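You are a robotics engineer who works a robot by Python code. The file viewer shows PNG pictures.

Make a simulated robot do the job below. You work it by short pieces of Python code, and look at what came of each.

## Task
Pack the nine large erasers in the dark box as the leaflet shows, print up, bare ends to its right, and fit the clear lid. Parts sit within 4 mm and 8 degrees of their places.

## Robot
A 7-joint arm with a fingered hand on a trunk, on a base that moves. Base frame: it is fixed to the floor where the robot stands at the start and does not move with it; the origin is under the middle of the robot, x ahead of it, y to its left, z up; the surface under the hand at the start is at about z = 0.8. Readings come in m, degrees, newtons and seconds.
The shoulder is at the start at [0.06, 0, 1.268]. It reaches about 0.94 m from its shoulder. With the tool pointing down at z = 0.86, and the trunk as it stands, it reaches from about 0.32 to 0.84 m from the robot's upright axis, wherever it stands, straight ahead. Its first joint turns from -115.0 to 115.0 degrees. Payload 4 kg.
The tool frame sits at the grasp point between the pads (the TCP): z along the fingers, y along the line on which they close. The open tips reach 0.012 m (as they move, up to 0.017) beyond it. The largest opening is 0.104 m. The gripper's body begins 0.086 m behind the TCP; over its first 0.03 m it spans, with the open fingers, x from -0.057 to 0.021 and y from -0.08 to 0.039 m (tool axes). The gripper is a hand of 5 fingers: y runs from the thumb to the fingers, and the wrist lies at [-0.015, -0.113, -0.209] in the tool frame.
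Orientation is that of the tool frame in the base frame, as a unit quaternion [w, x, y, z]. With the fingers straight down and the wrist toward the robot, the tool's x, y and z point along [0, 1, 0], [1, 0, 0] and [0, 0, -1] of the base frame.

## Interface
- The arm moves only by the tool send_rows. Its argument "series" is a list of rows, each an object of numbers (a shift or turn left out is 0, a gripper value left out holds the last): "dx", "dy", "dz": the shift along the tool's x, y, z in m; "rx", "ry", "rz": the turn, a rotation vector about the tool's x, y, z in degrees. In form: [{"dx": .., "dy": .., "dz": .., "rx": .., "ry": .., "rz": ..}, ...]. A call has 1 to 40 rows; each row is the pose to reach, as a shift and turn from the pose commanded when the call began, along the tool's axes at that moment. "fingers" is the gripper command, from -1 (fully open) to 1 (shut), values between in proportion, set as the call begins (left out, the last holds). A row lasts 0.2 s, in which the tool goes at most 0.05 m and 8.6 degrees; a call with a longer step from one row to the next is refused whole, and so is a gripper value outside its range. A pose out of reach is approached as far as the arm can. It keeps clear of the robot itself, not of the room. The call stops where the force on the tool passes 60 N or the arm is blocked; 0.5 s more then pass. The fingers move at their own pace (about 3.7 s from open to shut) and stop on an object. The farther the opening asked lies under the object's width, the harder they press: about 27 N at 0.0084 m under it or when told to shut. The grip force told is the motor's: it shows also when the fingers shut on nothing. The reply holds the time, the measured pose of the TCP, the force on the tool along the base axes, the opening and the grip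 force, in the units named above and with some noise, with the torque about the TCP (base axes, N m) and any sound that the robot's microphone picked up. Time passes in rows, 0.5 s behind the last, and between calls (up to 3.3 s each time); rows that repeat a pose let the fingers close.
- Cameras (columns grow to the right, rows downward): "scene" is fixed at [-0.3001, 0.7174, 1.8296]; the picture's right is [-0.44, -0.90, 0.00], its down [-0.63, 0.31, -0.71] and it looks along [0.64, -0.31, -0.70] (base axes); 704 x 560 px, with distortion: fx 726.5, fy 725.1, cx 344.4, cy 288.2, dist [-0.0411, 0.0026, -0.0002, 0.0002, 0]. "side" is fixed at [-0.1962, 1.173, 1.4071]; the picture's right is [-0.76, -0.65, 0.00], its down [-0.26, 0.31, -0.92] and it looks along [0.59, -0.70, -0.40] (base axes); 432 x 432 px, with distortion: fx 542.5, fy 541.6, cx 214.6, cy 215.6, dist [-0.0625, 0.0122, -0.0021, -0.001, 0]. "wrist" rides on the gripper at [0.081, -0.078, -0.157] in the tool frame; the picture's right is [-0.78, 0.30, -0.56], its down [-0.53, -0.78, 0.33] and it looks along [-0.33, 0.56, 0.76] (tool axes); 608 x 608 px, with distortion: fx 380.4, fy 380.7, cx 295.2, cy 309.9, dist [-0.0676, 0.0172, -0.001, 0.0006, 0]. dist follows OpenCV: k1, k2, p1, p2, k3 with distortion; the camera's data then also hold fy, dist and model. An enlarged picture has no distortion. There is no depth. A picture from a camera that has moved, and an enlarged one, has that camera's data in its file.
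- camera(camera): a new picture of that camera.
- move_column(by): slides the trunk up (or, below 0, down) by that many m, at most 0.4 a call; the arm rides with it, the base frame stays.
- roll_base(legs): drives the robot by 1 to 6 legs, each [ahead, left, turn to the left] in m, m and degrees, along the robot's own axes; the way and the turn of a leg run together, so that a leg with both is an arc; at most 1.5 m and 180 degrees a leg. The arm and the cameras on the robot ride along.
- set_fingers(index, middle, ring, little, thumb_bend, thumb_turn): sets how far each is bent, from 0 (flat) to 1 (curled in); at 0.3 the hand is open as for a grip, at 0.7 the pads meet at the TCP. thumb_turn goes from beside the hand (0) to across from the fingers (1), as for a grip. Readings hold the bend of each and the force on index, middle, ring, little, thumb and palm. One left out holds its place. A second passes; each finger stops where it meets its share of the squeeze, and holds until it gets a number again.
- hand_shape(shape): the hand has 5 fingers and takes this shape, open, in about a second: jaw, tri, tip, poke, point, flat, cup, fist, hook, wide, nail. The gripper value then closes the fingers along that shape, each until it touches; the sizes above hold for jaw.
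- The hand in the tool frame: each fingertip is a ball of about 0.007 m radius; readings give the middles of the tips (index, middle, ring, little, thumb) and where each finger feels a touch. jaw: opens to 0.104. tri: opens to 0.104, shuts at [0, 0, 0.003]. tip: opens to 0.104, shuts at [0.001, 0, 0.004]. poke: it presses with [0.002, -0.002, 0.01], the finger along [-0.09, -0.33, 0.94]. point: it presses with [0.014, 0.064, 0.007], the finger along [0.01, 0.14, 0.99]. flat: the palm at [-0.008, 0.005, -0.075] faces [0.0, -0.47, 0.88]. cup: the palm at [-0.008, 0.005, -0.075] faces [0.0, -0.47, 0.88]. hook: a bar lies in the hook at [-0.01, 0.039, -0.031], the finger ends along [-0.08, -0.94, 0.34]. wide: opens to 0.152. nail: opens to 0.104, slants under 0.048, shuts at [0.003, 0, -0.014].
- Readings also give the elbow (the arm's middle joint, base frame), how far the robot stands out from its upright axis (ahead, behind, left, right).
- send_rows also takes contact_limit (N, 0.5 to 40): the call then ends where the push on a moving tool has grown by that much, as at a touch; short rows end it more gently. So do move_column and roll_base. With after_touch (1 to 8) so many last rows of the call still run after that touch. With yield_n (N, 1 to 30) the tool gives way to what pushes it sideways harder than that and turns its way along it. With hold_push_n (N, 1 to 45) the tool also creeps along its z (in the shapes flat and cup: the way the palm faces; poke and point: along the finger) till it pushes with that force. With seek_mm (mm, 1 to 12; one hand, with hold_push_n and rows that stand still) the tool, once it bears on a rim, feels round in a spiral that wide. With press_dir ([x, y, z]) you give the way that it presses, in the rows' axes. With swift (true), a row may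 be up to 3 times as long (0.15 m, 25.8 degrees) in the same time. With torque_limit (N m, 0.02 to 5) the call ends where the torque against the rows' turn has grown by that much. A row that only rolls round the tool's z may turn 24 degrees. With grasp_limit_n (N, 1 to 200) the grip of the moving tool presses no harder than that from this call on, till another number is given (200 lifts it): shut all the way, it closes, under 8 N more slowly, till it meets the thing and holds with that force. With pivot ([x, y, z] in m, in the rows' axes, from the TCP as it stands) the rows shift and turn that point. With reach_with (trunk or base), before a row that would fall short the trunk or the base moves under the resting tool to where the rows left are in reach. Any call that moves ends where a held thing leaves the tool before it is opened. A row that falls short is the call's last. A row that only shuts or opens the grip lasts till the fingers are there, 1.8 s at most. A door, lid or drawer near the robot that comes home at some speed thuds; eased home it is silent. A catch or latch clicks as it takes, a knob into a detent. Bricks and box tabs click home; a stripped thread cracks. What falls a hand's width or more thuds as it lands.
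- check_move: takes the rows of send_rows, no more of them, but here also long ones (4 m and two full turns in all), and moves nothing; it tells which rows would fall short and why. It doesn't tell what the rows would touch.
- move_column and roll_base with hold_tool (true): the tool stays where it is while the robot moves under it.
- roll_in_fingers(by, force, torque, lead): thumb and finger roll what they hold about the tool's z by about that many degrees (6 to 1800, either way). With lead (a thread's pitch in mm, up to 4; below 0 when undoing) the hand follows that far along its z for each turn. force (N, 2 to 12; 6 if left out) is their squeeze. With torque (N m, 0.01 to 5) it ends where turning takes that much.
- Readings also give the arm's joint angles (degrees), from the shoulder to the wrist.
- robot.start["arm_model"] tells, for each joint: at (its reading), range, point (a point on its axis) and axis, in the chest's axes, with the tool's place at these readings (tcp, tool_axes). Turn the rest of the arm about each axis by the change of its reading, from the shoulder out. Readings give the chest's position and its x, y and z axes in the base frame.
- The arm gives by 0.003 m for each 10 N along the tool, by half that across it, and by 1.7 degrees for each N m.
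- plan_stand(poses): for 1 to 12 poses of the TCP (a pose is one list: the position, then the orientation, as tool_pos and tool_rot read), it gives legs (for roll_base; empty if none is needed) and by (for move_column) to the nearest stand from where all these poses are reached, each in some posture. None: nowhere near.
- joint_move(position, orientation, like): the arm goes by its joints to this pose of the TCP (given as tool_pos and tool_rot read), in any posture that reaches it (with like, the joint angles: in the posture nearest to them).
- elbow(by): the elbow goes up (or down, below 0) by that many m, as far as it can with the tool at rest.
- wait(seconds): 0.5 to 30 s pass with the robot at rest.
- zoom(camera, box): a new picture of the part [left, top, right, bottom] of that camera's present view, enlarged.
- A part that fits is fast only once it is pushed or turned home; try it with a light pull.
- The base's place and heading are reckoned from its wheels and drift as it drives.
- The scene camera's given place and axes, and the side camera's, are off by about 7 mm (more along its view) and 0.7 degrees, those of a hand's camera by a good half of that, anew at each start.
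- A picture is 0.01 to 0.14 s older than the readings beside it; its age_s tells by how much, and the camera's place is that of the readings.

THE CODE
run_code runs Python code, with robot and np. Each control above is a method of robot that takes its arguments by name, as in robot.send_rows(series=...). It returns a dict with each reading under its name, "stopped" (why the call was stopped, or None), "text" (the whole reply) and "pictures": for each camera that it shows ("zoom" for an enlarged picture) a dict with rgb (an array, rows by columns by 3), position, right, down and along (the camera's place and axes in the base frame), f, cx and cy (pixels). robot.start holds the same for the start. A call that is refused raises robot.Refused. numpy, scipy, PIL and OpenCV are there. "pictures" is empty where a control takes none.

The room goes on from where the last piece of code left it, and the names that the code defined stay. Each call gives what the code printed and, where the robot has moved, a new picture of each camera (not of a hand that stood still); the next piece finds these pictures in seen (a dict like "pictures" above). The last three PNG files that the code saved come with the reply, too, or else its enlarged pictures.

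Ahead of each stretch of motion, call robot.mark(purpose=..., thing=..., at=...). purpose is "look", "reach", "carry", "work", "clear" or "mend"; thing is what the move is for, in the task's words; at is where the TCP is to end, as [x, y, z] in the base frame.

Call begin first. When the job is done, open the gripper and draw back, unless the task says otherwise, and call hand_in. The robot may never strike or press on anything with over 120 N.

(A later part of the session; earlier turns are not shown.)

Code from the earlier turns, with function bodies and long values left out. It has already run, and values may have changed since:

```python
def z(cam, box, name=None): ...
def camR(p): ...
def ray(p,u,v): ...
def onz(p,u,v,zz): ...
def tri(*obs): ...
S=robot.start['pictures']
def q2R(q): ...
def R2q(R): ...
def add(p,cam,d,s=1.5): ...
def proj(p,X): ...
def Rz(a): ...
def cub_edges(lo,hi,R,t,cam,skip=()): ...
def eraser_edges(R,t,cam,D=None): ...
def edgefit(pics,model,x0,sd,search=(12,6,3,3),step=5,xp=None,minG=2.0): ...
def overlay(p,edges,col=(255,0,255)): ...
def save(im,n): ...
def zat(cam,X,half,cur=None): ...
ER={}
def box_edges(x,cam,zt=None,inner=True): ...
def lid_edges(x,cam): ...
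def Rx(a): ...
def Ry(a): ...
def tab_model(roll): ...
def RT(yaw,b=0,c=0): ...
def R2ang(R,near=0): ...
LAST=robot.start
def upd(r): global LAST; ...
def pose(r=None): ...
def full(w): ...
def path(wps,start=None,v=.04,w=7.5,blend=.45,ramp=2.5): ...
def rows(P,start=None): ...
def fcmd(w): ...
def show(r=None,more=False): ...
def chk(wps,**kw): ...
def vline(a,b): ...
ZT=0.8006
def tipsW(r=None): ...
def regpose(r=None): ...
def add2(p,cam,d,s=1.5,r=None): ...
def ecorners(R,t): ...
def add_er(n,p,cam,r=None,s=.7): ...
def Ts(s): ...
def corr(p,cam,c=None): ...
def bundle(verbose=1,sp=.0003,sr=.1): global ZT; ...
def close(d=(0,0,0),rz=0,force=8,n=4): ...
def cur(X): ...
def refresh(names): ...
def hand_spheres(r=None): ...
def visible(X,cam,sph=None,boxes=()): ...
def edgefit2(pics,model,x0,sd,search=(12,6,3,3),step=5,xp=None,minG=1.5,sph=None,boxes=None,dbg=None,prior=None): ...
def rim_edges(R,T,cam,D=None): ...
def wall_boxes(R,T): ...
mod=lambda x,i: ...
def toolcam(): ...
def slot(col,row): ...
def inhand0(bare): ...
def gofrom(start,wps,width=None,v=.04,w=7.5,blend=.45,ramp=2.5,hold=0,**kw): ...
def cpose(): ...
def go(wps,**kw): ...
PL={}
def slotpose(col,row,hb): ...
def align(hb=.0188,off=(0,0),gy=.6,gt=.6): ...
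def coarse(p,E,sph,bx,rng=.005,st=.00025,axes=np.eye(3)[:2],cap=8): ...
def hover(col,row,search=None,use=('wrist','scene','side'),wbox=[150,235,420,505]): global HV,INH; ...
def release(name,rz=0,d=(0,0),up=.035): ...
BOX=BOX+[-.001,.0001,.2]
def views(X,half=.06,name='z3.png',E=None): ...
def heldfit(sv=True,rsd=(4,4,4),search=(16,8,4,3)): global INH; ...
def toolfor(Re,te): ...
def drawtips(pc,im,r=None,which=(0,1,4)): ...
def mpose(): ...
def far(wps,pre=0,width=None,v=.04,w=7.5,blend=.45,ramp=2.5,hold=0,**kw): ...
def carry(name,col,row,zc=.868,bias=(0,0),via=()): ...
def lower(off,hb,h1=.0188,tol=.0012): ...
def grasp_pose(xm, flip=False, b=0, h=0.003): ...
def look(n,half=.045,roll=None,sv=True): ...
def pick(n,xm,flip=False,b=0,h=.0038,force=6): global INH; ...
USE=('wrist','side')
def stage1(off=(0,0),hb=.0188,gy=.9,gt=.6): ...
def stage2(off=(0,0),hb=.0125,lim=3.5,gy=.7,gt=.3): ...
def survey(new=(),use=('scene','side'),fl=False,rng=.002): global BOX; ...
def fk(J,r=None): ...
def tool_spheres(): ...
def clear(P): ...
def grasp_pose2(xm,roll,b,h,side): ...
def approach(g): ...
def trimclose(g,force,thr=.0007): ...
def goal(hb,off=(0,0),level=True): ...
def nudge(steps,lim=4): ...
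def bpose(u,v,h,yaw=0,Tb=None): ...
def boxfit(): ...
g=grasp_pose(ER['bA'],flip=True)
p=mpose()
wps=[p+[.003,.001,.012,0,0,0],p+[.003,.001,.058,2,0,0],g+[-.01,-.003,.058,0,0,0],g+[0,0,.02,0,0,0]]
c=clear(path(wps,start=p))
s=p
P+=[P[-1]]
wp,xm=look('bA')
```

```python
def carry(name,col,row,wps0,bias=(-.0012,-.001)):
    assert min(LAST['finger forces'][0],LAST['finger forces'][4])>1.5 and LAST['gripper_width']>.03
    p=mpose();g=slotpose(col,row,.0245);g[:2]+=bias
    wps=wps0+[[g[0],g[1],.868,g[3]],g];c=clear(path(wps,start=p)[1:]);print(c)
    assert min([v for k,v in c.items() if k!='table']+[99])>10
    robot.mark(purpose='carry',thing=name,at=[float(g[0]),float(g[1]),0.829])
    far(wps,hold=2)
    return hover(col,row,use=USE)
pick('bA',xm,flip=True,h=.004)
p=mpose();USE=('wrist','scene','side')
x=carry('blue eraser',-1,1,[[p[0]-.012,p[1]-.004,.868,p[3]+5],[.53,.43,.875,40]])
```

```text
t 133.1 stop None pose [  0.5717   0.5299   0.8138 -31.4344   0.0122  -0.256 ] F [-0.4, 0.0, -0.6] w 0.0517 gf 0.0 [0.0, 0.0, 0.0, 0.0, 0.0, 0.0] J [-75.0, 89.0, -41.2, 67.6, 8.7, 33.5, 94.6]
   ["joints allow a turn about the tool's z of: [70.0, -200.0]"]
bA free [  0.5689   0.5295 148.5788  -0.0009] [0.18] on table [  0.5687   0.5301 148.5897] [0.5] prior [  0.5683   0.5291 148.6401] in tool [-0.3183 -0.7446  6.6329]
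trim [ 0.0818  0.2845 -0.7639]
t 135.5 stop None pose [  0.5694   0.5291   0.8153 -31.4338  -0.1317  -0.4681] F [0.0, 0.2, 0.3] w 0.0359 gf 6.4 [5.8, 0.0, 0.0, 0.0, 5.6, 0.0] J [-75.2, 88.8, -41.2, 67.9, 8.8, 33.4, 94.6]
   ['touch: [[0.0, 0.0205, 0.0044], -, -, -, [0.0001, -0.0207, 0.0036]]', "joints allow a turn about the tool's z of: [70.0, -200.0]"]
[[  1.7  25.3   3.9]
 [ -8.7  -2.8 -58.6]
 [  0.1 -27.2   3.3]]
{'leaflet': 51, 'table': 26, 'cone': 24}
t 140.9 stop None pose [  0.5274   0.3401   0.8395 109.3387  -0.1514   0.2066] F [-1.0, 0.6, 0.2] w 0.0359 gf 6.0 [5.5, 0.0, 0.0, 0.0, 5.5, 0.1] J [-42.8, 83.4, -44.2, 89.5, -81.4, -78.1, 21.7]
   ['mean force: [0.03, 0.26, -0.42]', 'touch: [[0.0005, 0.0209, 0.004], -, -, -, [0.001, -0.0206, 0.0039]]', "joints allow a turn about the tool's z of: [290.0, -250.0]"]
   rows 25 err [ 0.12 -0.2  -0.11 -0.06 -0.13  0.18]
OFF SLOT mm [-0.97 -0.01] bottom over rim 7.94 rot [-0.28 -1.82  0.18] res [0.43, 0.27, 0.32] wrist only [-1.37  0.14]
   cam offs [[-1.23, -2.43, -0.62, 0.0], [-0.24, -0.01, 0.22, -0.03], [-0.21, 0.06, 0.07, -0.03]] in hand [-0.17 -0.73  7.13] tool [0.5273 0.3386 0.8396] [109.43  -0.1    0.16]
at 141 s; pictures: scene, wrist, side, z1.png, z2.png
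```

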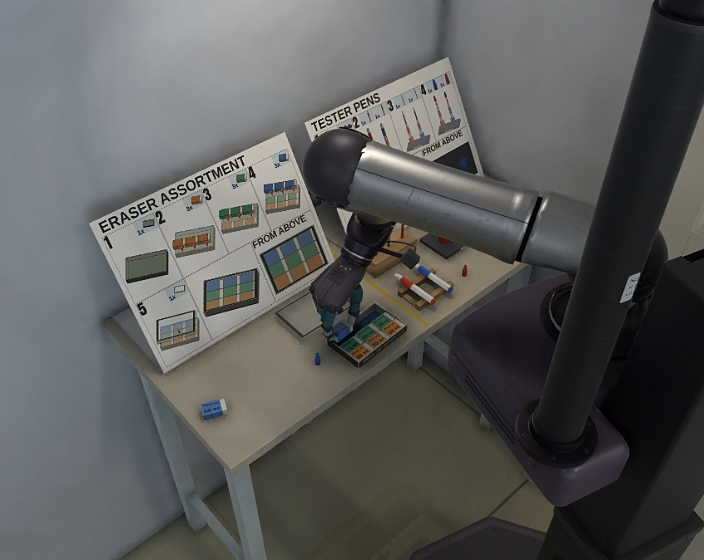

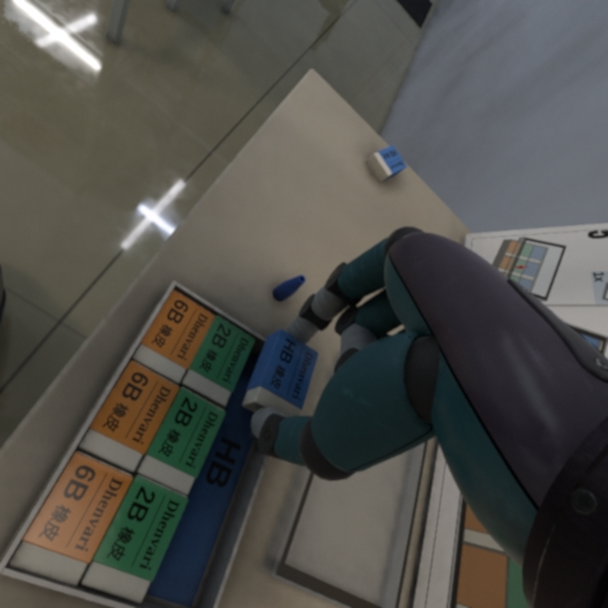

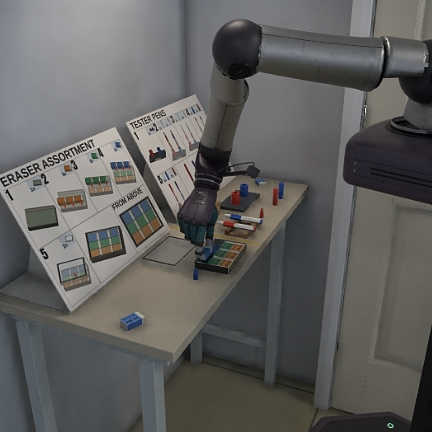

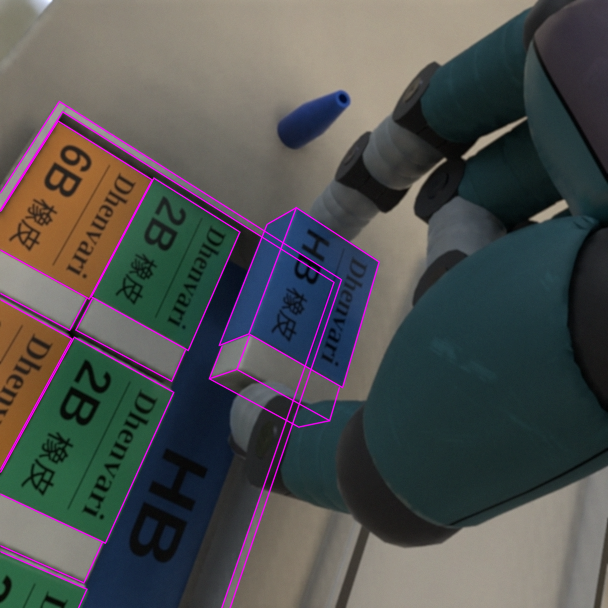

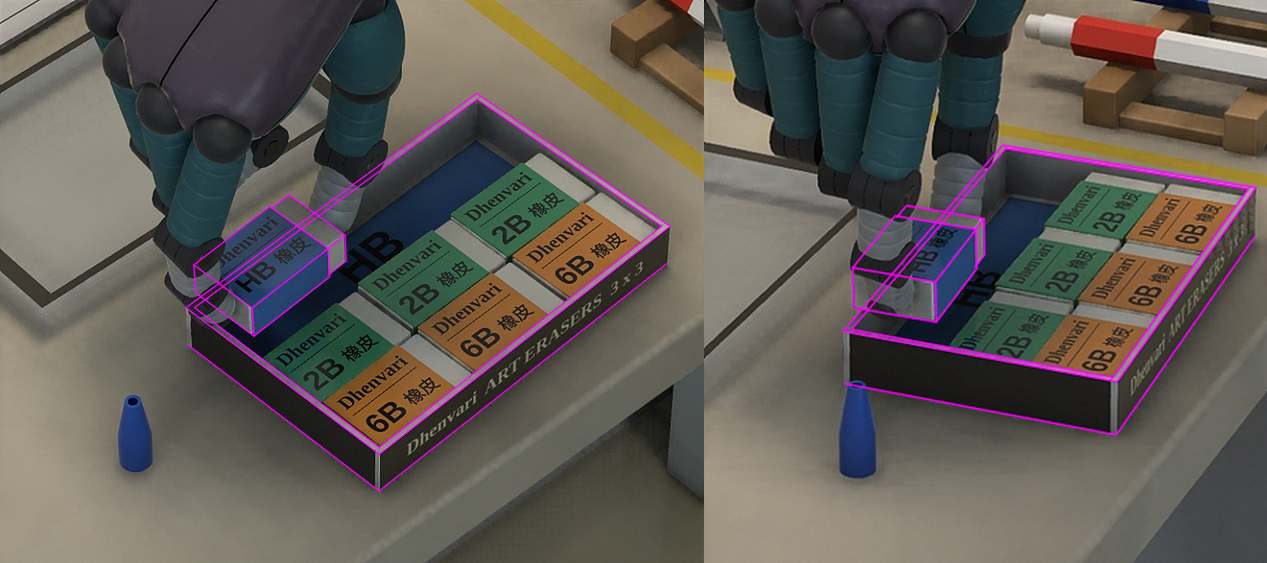

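```python
stage1((.001,-.0008),.0169)
assert np.abs(HV['off']).max()<.0022 and LAST['stopped'] is None and HV['h']<.0178
x=stage2((-.0001,-.0005),.0132)
```

```text
t 141.8 stop None pose [  0.5272   0.3375   0.8326 109.4499   0.2677  -0.8839] F [-0.7, -0.2, 0.6] w 0.0372 gf 5.9 [5.7, 0.0, 0.0, 0.0, 5.8, 0.0] J [-41.3, 84.6, -43.4, 88.4, -80.9, -78.6, 20.5]
   ['touch: [[-0.0003, 0.0195, 0.0039], -, -, -, [-0.0003, -0.0229, 0.0029]]', "joints allow a turn about the tool's z of: [300.0, -250.0]"]
OFF SLOT mm [ 2.08 -0.11] bottom over rim 0.29 rot [-0.11 -0.37 -1.33] res [0.44, 0.28, 0.29] wrist only [1.79 0.08]
   cam offs [[-1.42, 0.05, -0.68, -0.01], [-0.21, -0.02, 0.21, -0.03], [-0.24, 0.1, 0.07, -0.02]] in hand [-0.49 -1.28  6.78] tool [0.5275 0.3385 0.8316] [109.42   0.1   -0.91]
t 143.1 stop None pose [  0.527    0.3401   0.8271 109.9224   0.0655  -1.0355] F [-0.2, -0.4, -0.2] w 0.0377 gf 5.5 [5.5, 0.0, 0.0, 0.0, 5.9, 0.0] J [-41.5, 85.2, -43.0, 87.9, -80.7, -78.2, 20.4]
   ['touch: [[0.0, 0.0203, 0.005], -, -, -, [0.0006, -0.0216, 0.0026]]', "joints allow a turn about the tool's z of: [300.0, -250.0]"]
OFF SLOT mm [-0.25 -0.52] bottom over rim -4.81 rot [-0.29 -0.71 -0.58] res [0.5, 0.31, 0.39] wrist only [-0.93 -0.2 ]
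   cam offs [[0.23, -0.55, -0.95, -0.01], [-0.42, 0.72, 0.17, 0.13], [-0.32, 0.63, 0.03, 0.09]] in hand [-0.39 -1.69  6.39] tool [0.528  0.3403 0.8258] [109.85   0.09  -0.88]
at 143 s; pictures: scene, wrist, side, z1.png, z2.png
```

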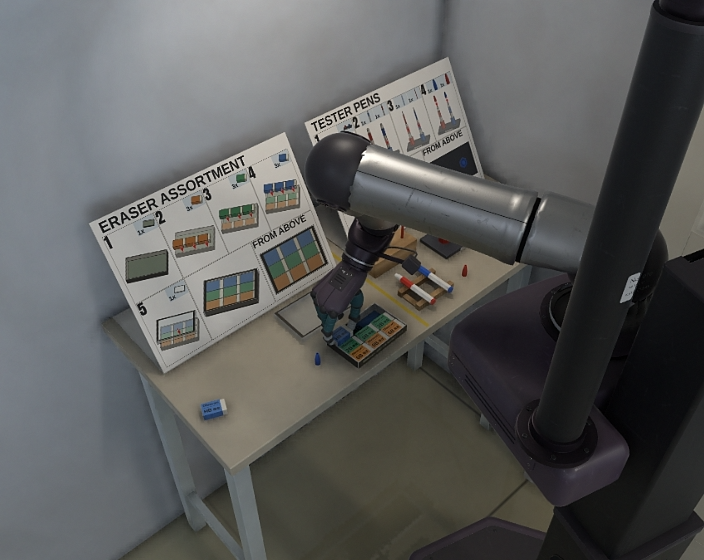

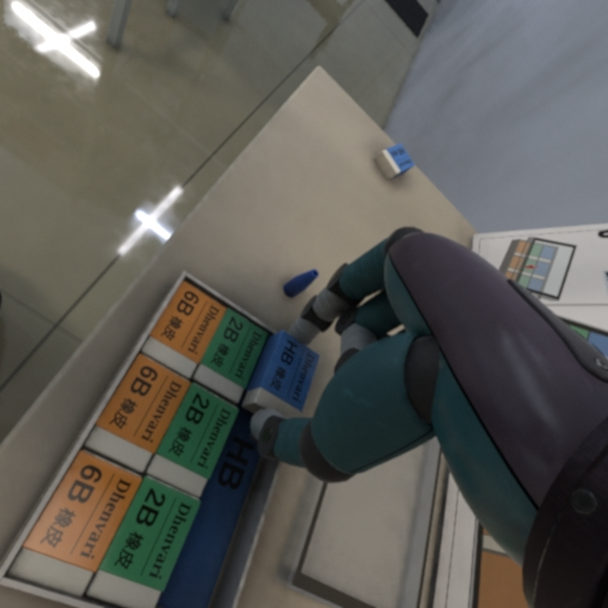

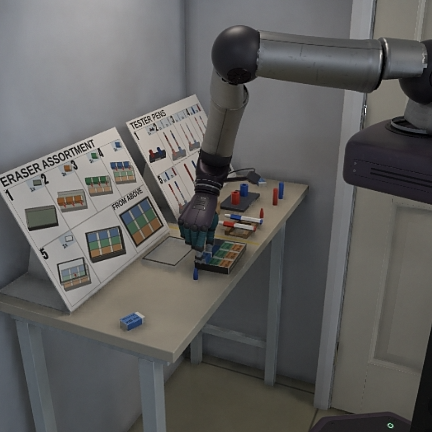

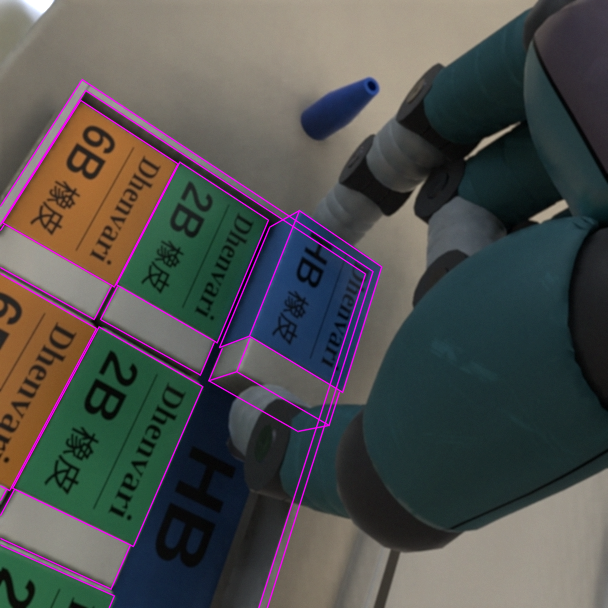

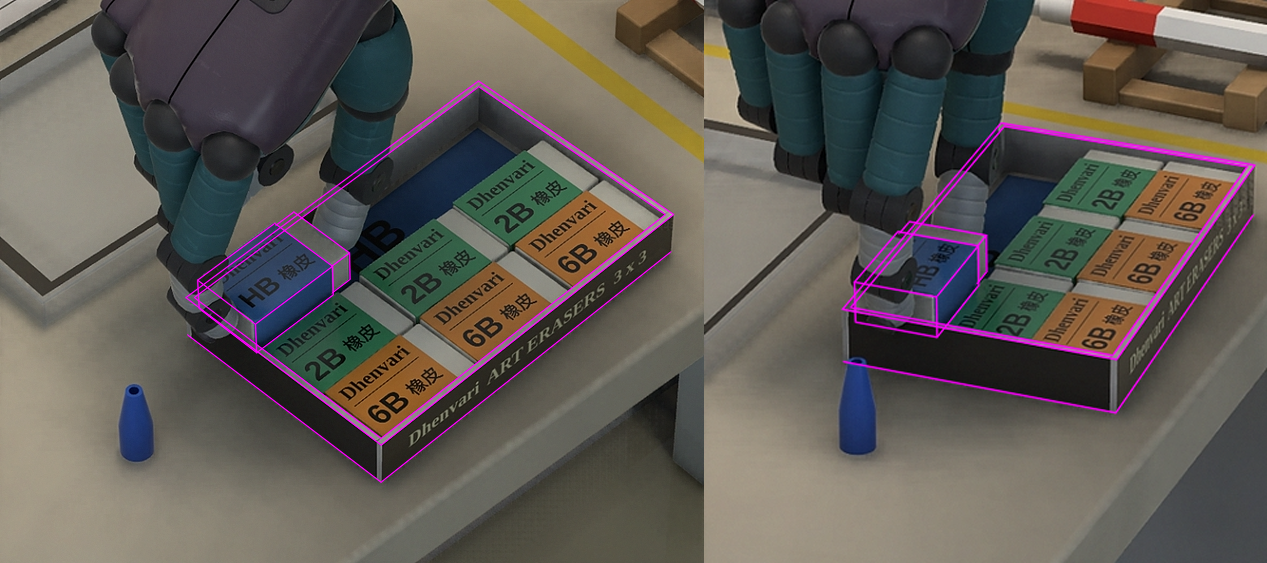

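```python
release('blue eraser',up=.045)
survey([(-1,1)],use=('scene','side'),fl=True)
sc=corr(S['scene'],'scene')
for uv in [(525,505),(423,370),(470,410),(500,445)]:
    X=onz(sc,*uv,0);print(uv,X,(X[:2]-[.612,-.273])@[-.27,.962])
q=z('scene',[380,330,600,530]);save(np.clip(q['rgb']*2.2,0,255).astype(np.uint8),'z1.png')
for b in (0,15,20): print(b,clear([grasp_pose(ER['bC'],True,b)]))
```

```text
t 145.6 stop None pose [  0.5275   0.3413   0.8719 109.6957   0.1764  -1.0164] F [0.5, -0.5, -0.3] w 0.0499 gf 0.2 [0.0, 0.0, 0.0, 0.0, 0.0, 0.1] J [-42.9, 79.4, -45.4, 92.0, -84.0, -80.2, 21.7]
   ["joints allow a turn about the tool's z of: [300.0, -250.0]"]
box offs [[-0.27, 0.78, 0.15, 0.14], [-0.38, 0.84, 0.09, 0.13]] [0.18, 0.22]
(1, -1) off mm [ 0.65 -0.16] yaw -0.48 dz -0.01 [0.17, 0.25]
(-1, -1) off mm [ 0.48 -0.41] yaw -0.14 dz 0.27 [0.19, 0.12]
(0, -1) off mm [0.48 0.04] yaw -1.05 dz -0.11 [0.13, 0.33]
(0, 0) off mm [ 0.43 -0.98] yaw -1.01 dz 0.0 [0.6, 0.5]
(1, 0) off mm [-0.27 -1.12] yaw -0.78 dz -0.01 [0.25, 0.41]
(-1, 0) off mm [ 0.06 -1.34] yaw -0.19 dz -0.03 [0.29, 0.18]
(-1, 1) off mm [ 0.48 -1.73] yaw -0.11 dz 0.1 [0.26, 0.15]
BOX [  0.5178   0.291  -70.4123]
(525, 505) [ 0.4058 -0.154   0.    ] 0.17013737672530307
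(423, 370) [ 0.9485 -0.14    0.    ] 0.03707944794876651
(470, 410) [ 0.7472 -0.191   0.    ] 0.042351513468218534
(500, 445) [ 0.6004 -0.2023  0.    ] 0.07113816149655901
0 {'table': 1, 'wall': 16}
15 {'leaflet': 60, 'table': 1, 'wall': 27}
20 {'leaflet': 59, 'table': 1, 'wall': 31}
at 146 s; pictures: scene, wrist, side, z2.png, z3.png, z1.png
```

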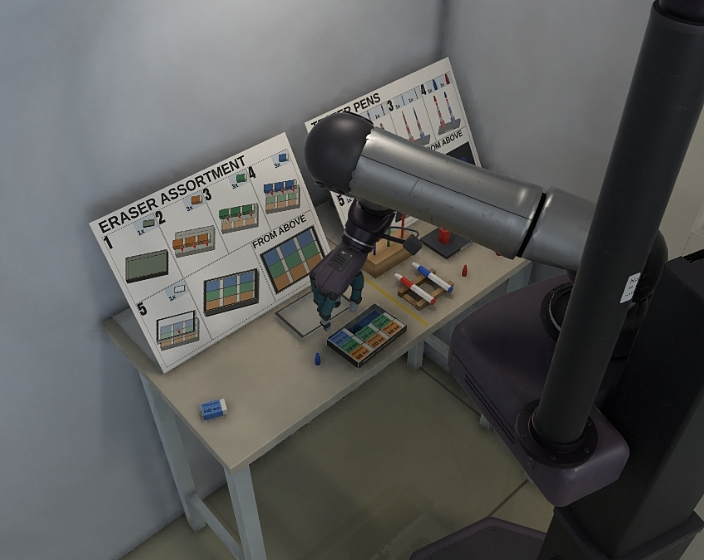

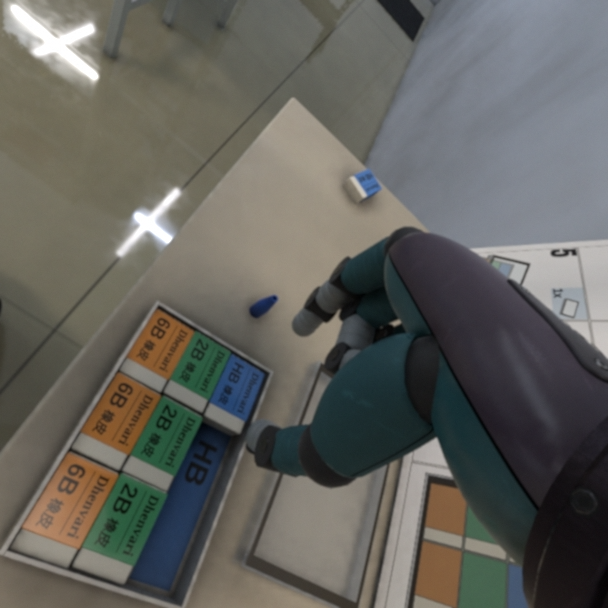

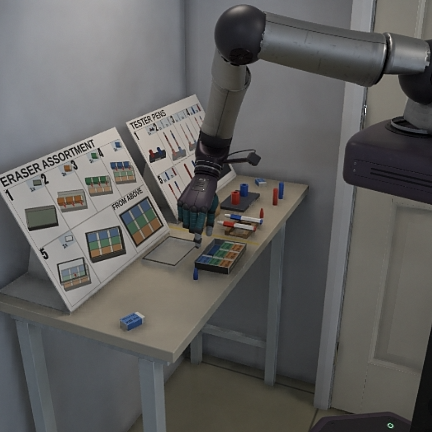

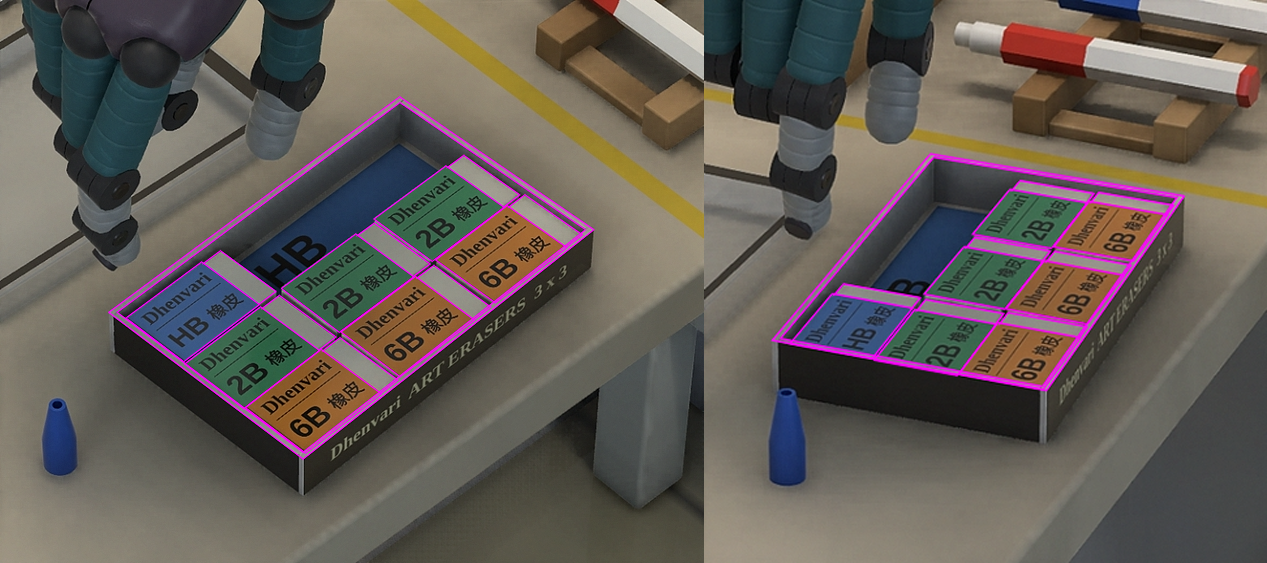

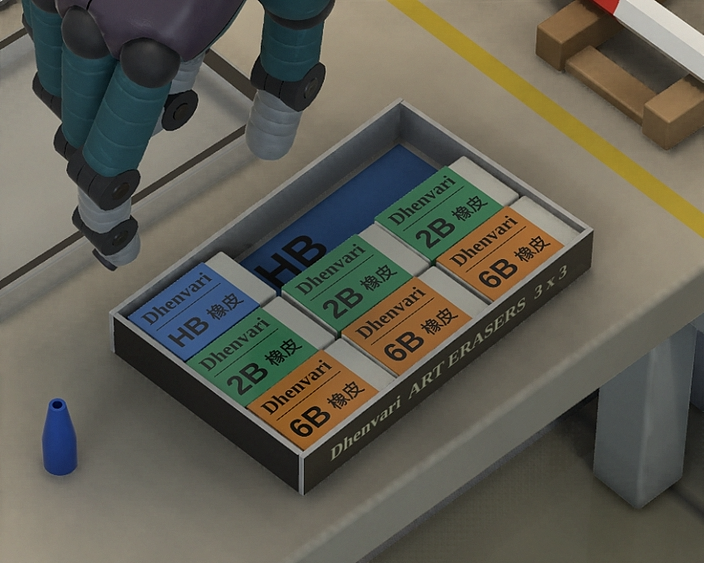

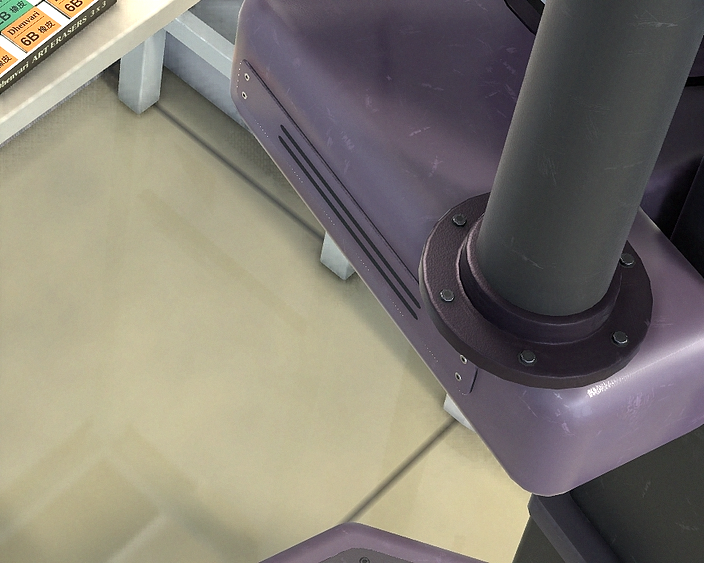

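```python
g=grasp_pose(ER['bC'],True,15);g[:2]+=[-.001,.001];p=mpose()
wps=[[.50,.18,.91,70,0],[.58,-.04,.925,10,8],g+[-.015,.012,.09,0,0,0],g+[0,0,.021,0,0,0]]
c=clear(path(wps,start=p));print(c);assert min(v for k,v in c.items() if k!='table')>20
robot.mark(purpose='reach',thing='blue eraser',at=[float(v) for v in g[:3]])
far(wps,hold=1)
wp,xm=look('bC')
views(pose()[:3]+[0,0,.03],.09)
```

```text
{'table': 22, 'wall': 29, 'cone': 45, 'bluecap': 51, 'redcap': 55}
t 151.1 stop None pose [  0.7408  -0.1769   0.8326 -34.0194  14.5885   0.4683] F [-0.3, 0.1, -0.7] w 0.0499 gf 0.0 [0.0, 0.1, 0.1, 0.0, 0.1, 0.0] J [-0.2, 97.6, -59.6, 53.9, -103.2, -22.1, 157.6]
   ["joints allow a turn about the tool's z of: [0.0, -70.0]"]
   rows 25 err [ 1.43  0.67 -2.42  0.53 -0.43  0.48]
bC free [  0.7399  -0.1811 145.142    0.0002] [0.32] on table [  0.7399  -0.1813 145.1394] [0.38] prior [  0.7382  -0.1797 145.4246] in tool [ 3.9306  2.2057 24.3696]
at 151 s; pictures: scene, wrist, side, z1.png, z3.png
```

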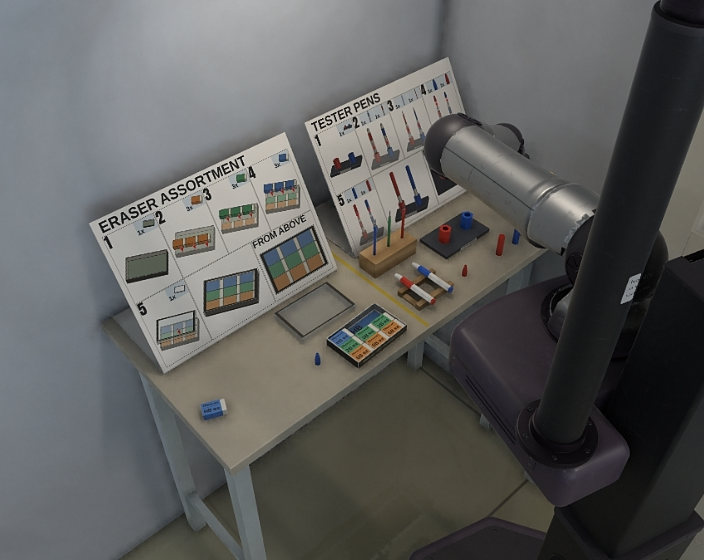

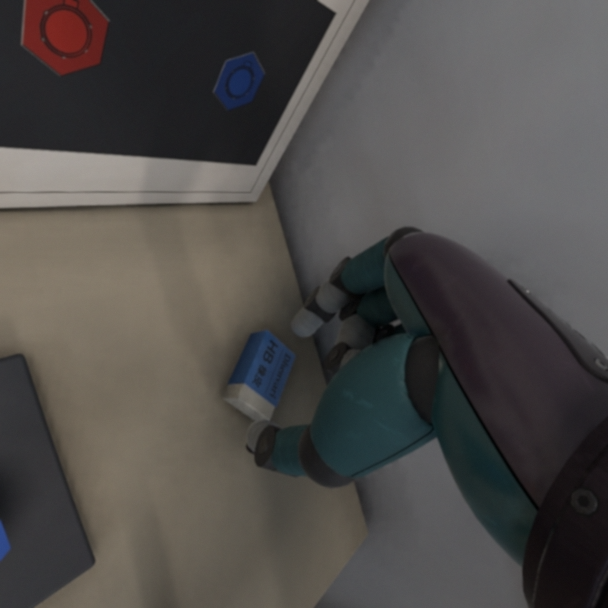

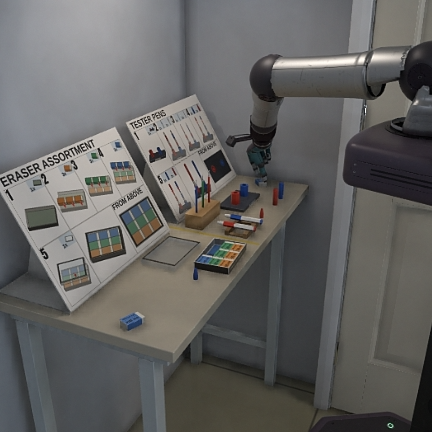

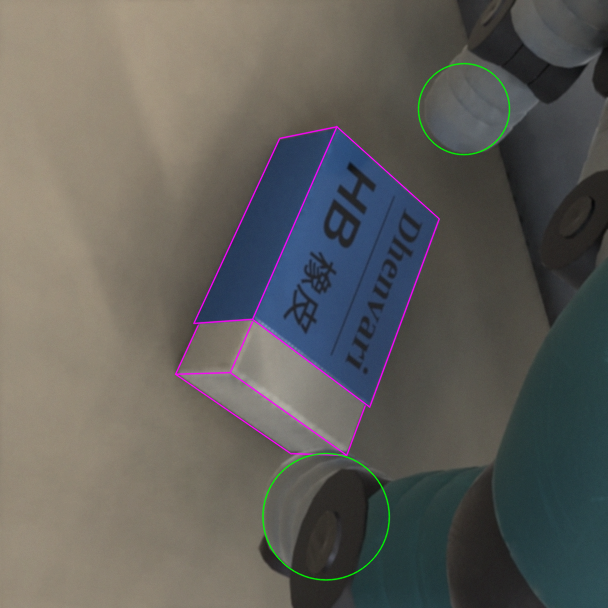

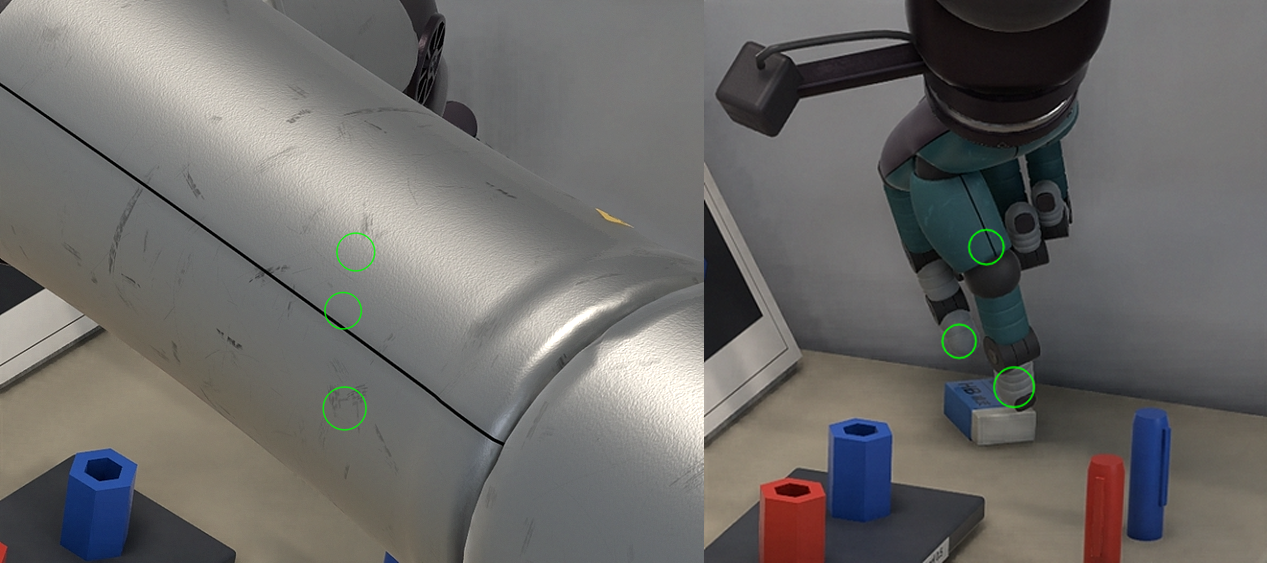

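```python
t=robot.check_move(series=rows([grasp_pose(xm,True,15,.004)],cpose()))['text'];print(t[:80]);assert t.startswith('every')
pick('bC',xm,flip=True,b=15,h=.0042)
p=mpose()
def carry(name,col,row,wps0,bias=(-.0012,-.001),zc=.872):
    assert min(LAST['finger forces'][0],LAST['finger forces'][4])>1.5 and LAST['gripper_width']>.03
    p=mpose();g=slotpose(col,row,.0245);g[:2]+=bias
    wps=wps0+[[g[0],g[1],zc,*g[3:]],g];c=clear(path(wps,start=p)[1:]);print(c)
    assert min([v for k,v in c.items() if k!='table']+[99])>10
    robot.mark(purpose='carry',thing=name,at=[float(g[0]),float(g[1]),0.829])
    far(wps,hold=2)
    return hover(col,row,use=USE)
x=carry('blue eraser',1,1,[p+[-.015,.012,.095,2,0,0],[.58,-.04,.93,15,15],[.52,.15,.91,85,15]],zc=.882)
```

```text
every row is in reach
fingertips at the last pose, as now bent (base frame): [[0
t 152.7 stop None pose [  0.7432  -0.18     0.8141 -34.7014  15.0644  -0.0235] F [-0.3, 0.2, -0.3] w 0.0499 gf 0.1 [0.0, 0.0, 0.2, 0.0, 0.1, 0.1] J [0.4, 101.3, -62.1, 50.1, -104.3, -21.9, 162.8]
   ["joints allow a turn about the tool's z of: [0.0, 0.0]"]
bC free [  0.7398  -0.1815 145.2262   0.001 ] [0.26] on table [  0.7398  -0.1824 145.2473] [0.56] prior [  0.7399  -0.1812 145.1407] in tool [-0.1881 -1.7984  6.51  ]
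trim [-0.8861 -0.798  -0.947 ]
t 153.7 stop None pose [  0.7419  -0.1796   0.8153 -34.7014  15.0644  -0.0235] F [-0.7, 0.3, 0.1] w 0.0376 gf 6.1 [4.1, 0.1, 0.0, 0.1, 4.2, 0.1] J [0.2, 100.8, -61.5, 51.0, -103.9, -21.6, 161.7]
   ['touch: [[-0.0002, 0.0213, 0.0042], -, -, -, [-0.0005, -0.0211, 0.0033]]', "joints allow a turn about the tool's z of: [0.0, 0.0]"]
[[  0.3  25.7   3.4]
 [ -9.2  -3.6 -48.8]
 [  0.  -26.7   3.2]]
{'table': 27, 'wall': 31, 'bluecap': 56}
t 160.1 stop None pose [  0.5567   0.2612   0.837  109.5165  15.0398   0.0211] F [-0.8, -0.4, -0.5] w 0.0368 gf 6.1 [6.2, 0.0, 0.0, 0.0, 6.3, 0.1] J [-36.2, 88.0, -49.5, 94.6, -69.1, -84.9, -0.7]
   ['mean force: [0.17, -0.16, -0.18]', 'touch: [[0.0007, 0.0216, 0.0041], -, -, -, [0.0002, -0.0218, 0.0032]]', "joints allow a turn about the tool's z of: [360.0, -130.0]"]
   rows 26 err [ 2.48  0.8  -2.57 -0.08  0.05  0.05]
OFF SLOT mm [-0.73  2.7 ] bottom over rim 5.21 rot [-1.52 -0.03 -0.27] res [0.36, 0.21, 0.29] wrist only [-0.96  2.69]
   cam offs [[-0.58, -2.11, -0.39, 0.1], [-0.06, -0.09, 0.17, -0.05], [-0.02, -0.06, 0.04, -0.02]] in hand [ 0.39 -0.79  7.3 ] tool [0.5575 0.2596 0.8371] [109.49  15.06   0.07]
at 160 s; pictures: scene, wrist, side, z1.png, z2.png
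```

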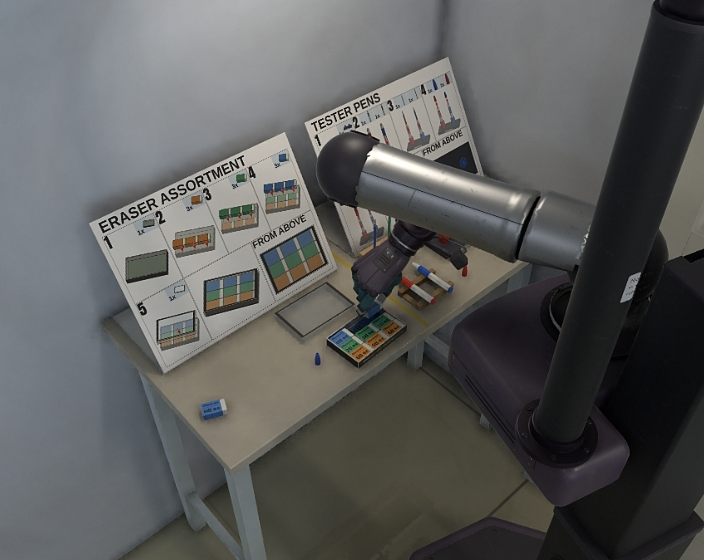

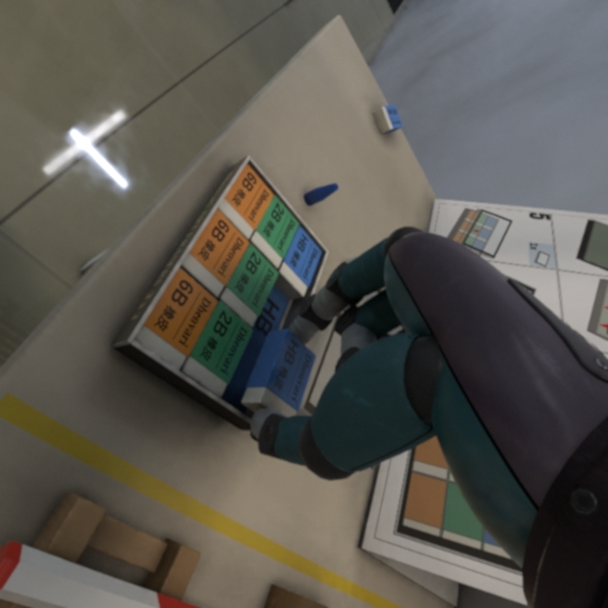

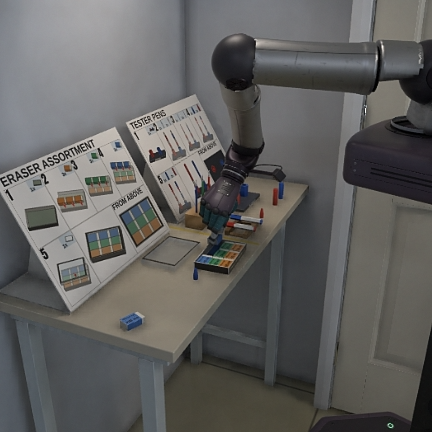

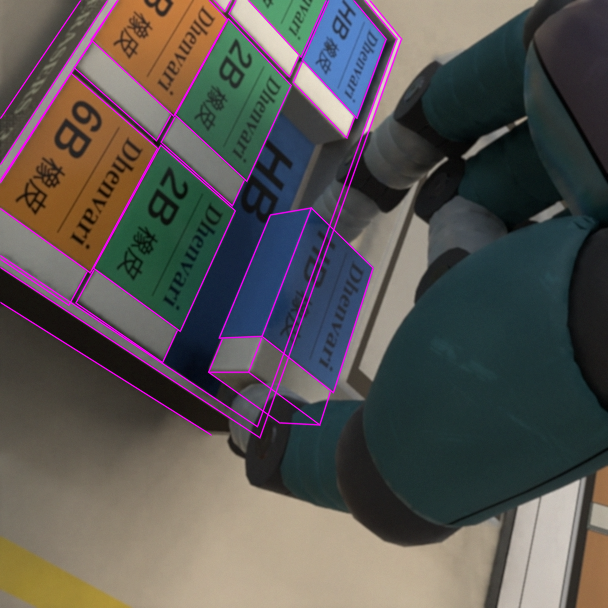

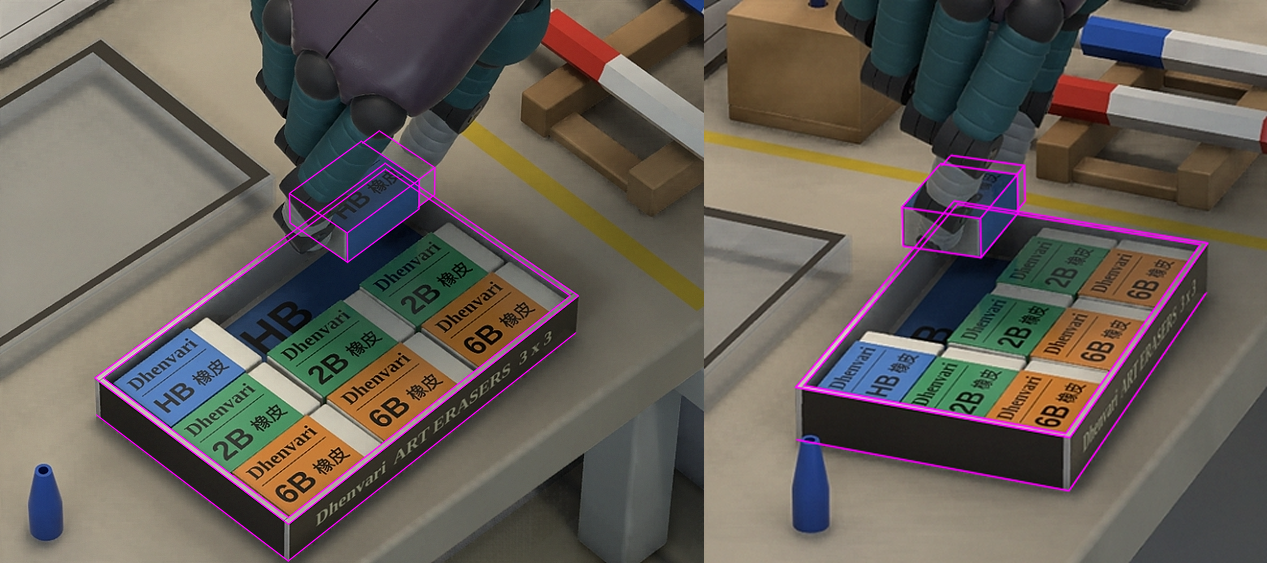

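```python
stage1((-.0008,-.0008),.0176)
assert HV['off'][0]<.0004 and -.0022<HV['off'][1]<.0003 and LAST['stopped'] is None
def stage2(off=(0,0),hb=.0125,lim=3.5,gy=.7,gt=.3,late=False):
    s,g=align(hb,off,gy=gy,gt=gt);P=[]
    for f,fl in zip((.15,.4,.7,1),(.3,.6,.9,1) if late else (1,1,1,1)):
        q=s+(g-s)*fl;q[2]=s[2]+(g[2]-s[2])*f;P.append(q)
    upd(robot.send_rows(series=rows(P,s),contact_limit=lim));show()
    return hover(HV['col'],HV['row'],use=USE)
x=stage2((.0005,-.0004),.0135,late=HV['off'][1]>-.0014)
```

```text
t 161.2 stop None pose [  0.554    0.2594   0.8323 109.5503  15.6146   0.1238] F [-0.2, 0.1, 0.3] w 0.0378 gf 5.9 [6.0, 0.0, 0.0, 0.0, 6.0, 0.0] J [-36.2, 88.4, -48.8, 95.3, -68.0, -84.6, -2.2]
   ['touch: [[0.0, 0.021, 0.0042], -, -, -, [0.0016, -0.0211, 0.0027]]', "joints allow a turn about the tool's z of: [360.0, -130.0]"]
OFF SLOT mm [-0.7 -1.8] bottom over rim 0.49 rot [-0.27 -0.11 -1.95] res [0.39, 0.22, 0.3] wrist only [-0.91 -1.67]
   cam offs [[-1.41, -1.21, -0.62, 0.12], [-0.11, -0.0, 0.17, -0.03], [0.23, -0.17, 0.02, -0.01]] in hand [ 1.15 -0.99  7.09] tool [0.5531 0.2594 0.8322] [109.59  15.66   0.27]
t 162.4 stop None pose [  0.5574   0.2572   0.8287 111.2007  15.6242   0.2362] F [-0.3, 0.5, -0.6] w 0.0341 gf 6.1 [6.0, 0.0, 0.0, 0.1, 5.8, 0.1] J [-35.7, 89.1, -49.1, 93.8, -68.9, -84.9, -2.7]
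   ['touch: [[-0.001, 0.0212, 0.0036], -, -, -, [-0.0003, -0.0205, 0.0033]]', "joints allow a turn about the tool's z of: [360.0, -120.0]"]
OFF SLOT mm [0.35 0.29] bottom over rim -2.71 rot [ 0.43 -0.41 -0.41] res [0.44, 0.23, 0.3] wrist only [-0.23  0.79]
   cam offs [[0.42, -1.15, -0.92, 0.32], [0.94, 0.24, 0.16, 0.28], [1.25, 0.05, 0.01, 0.25]] in hand [ 0.09 -0.66  7.38] tool [0.5564 0.2586 0.8287] [111.17  15.63   0.32]
at 162 s; pictures: scene, wrist, side, z1.png, z2.png
```

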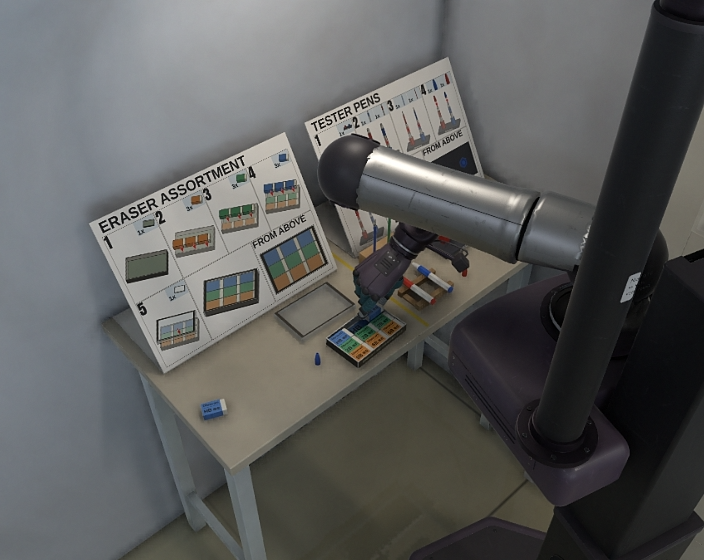

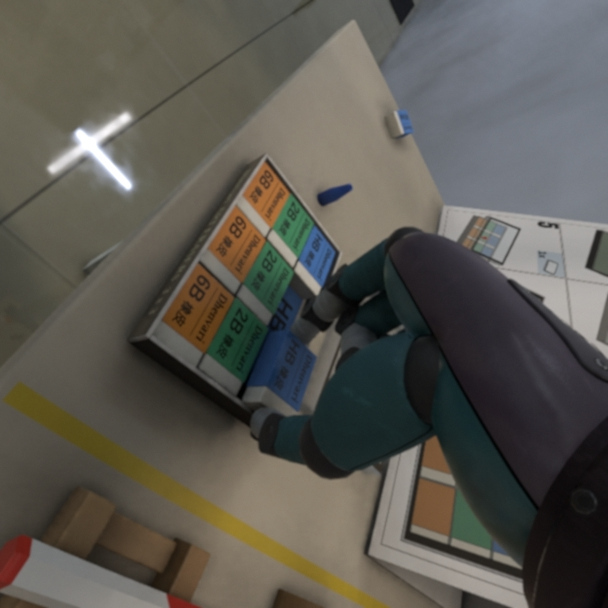

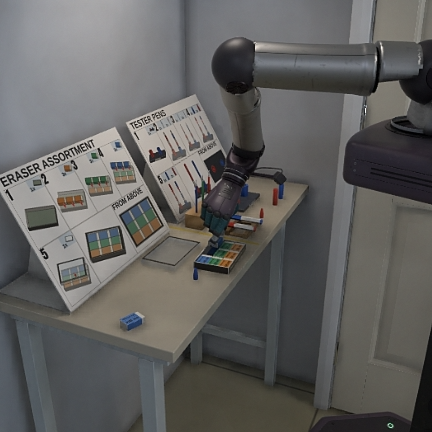

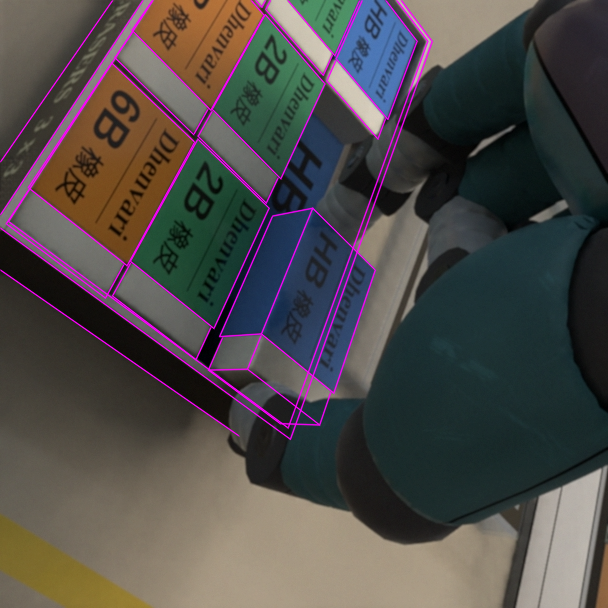

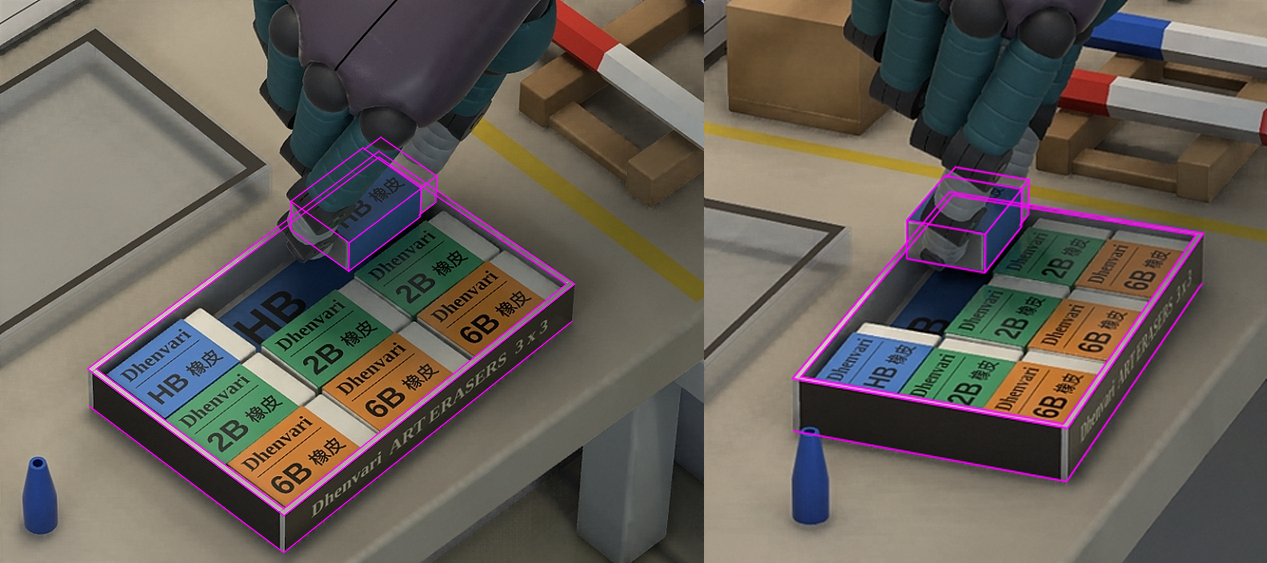

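```python
def leave(name,wps,next_thing,at,width=.051):
    p=mpose();robot.mark(purpose='clear',thing=name,at=[float(p[0]),float(p[1]),float(p[2])])
    upd(robot.send_rows(series=[{}],fingers=fcmd(width)));show()
    robot.mark(purpose='reach',thing=next_thing,at=[float(v) for v in at])
    wps=[p+[0,0,.045,0,0,0]]+wps;print(clear(path(wps,start=p)))
    far(wps,hold=1)
g=grasp_pose(ER['bB'],True);g[:2]+=[-.0015,-.001]
leave('blue eraser',[g+[0,-.005,.06,0,0,0],g+[0,0,.02,0,0,0]],'blue eraser',g[:3])
survey([(1,1)],fl=True)
wp,xm=look('bB')
```

```text
t 163.9 stop None pose [  0.5572   0.2571   0.8287 111.0848  15.6273   0.2204] F [0.1, -0.2, -0.1] w 0.0512 gf 0.0 [0.0, 0.0, 0.1, 0.1, 0.0, 0.1] J [-35.7, 89.1, -49.1, 93.9, -68.9, -84.9, -2.7]
   ['mean force: [-0.31, 0.08, 0.02]', "joints allow a turn about the tool's z of: [360.0, -120.0]"]
{'table': 21, 'cone': 37}
t 167.0 stop None pose [ 0.4769  0.6079  0.8349 83.0045  0.1074 -0.1214] F [0.0, -1.4, -0.5] w 0.0507 gf 0.0 [0.1, 0.0, 0.0, 0.0, 0.0, 0.0] J [-68.6, 80.2, -35.0, 83.0, -60.1, -46.4, 57.8]
   ["joints allow a turn about the tool's z of: [180.0, -110.0]"]
   rows 14 err [ 0.14  1.74  1.13 -0.05  0.15 -0.01]
box offs [[0.96, 0.16, 0.18, 0.33], [1.0, 0.22, 0.07, 0.32]] [0.14, 0.19]
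(1, -1) off mm [ 0.62 -0.4 ] yaw -0.19 dz -0.06 [0.18, 0.23]
(-1, -1) off mm [ 0.5  -0.58] yaw -0.02 dz 0.23 [0.07, 0.07]
(0, -1) off mm [ 0.45 -0.13] yaw -0.83 dz -0.14 [0.14, 0.33]
(0, 0) off mm [ 0.4  -1.13] yaw -1.01 dz -0.05 [0.53, 0.52]
(1, 0) off mm [-0.19 -1.44] yaw -0.41 dz -0.09 [0.28, 0.37]
(-1, 0) off mm [ 0.13 -1.49] yaw -0.01 dz -0.12 [0.34, 0.08]
(-1, 1) off mm [ 0.37 -1.94] yaw -0.14 dz 0.09 [0.21, 0.13]
(1, 1) off mm [0.24 0.21] yaw 0.26 dz -0.01 [0.25, 0.37]
BOX [  0.5188   0.2912 -70.0817]
bB free [  0.4761   0.6052 -96.7287  -0.0004] [0.41] on table [  0.4759   0.605  -96.7216] [0.38] prior [  0.4787   0.6055 -96.9104] in tool [ 1.149  -1.6652 28.1226]
at 167 s; pictures: scene, wrist, side, z2.png, z3.png, z1.png
```

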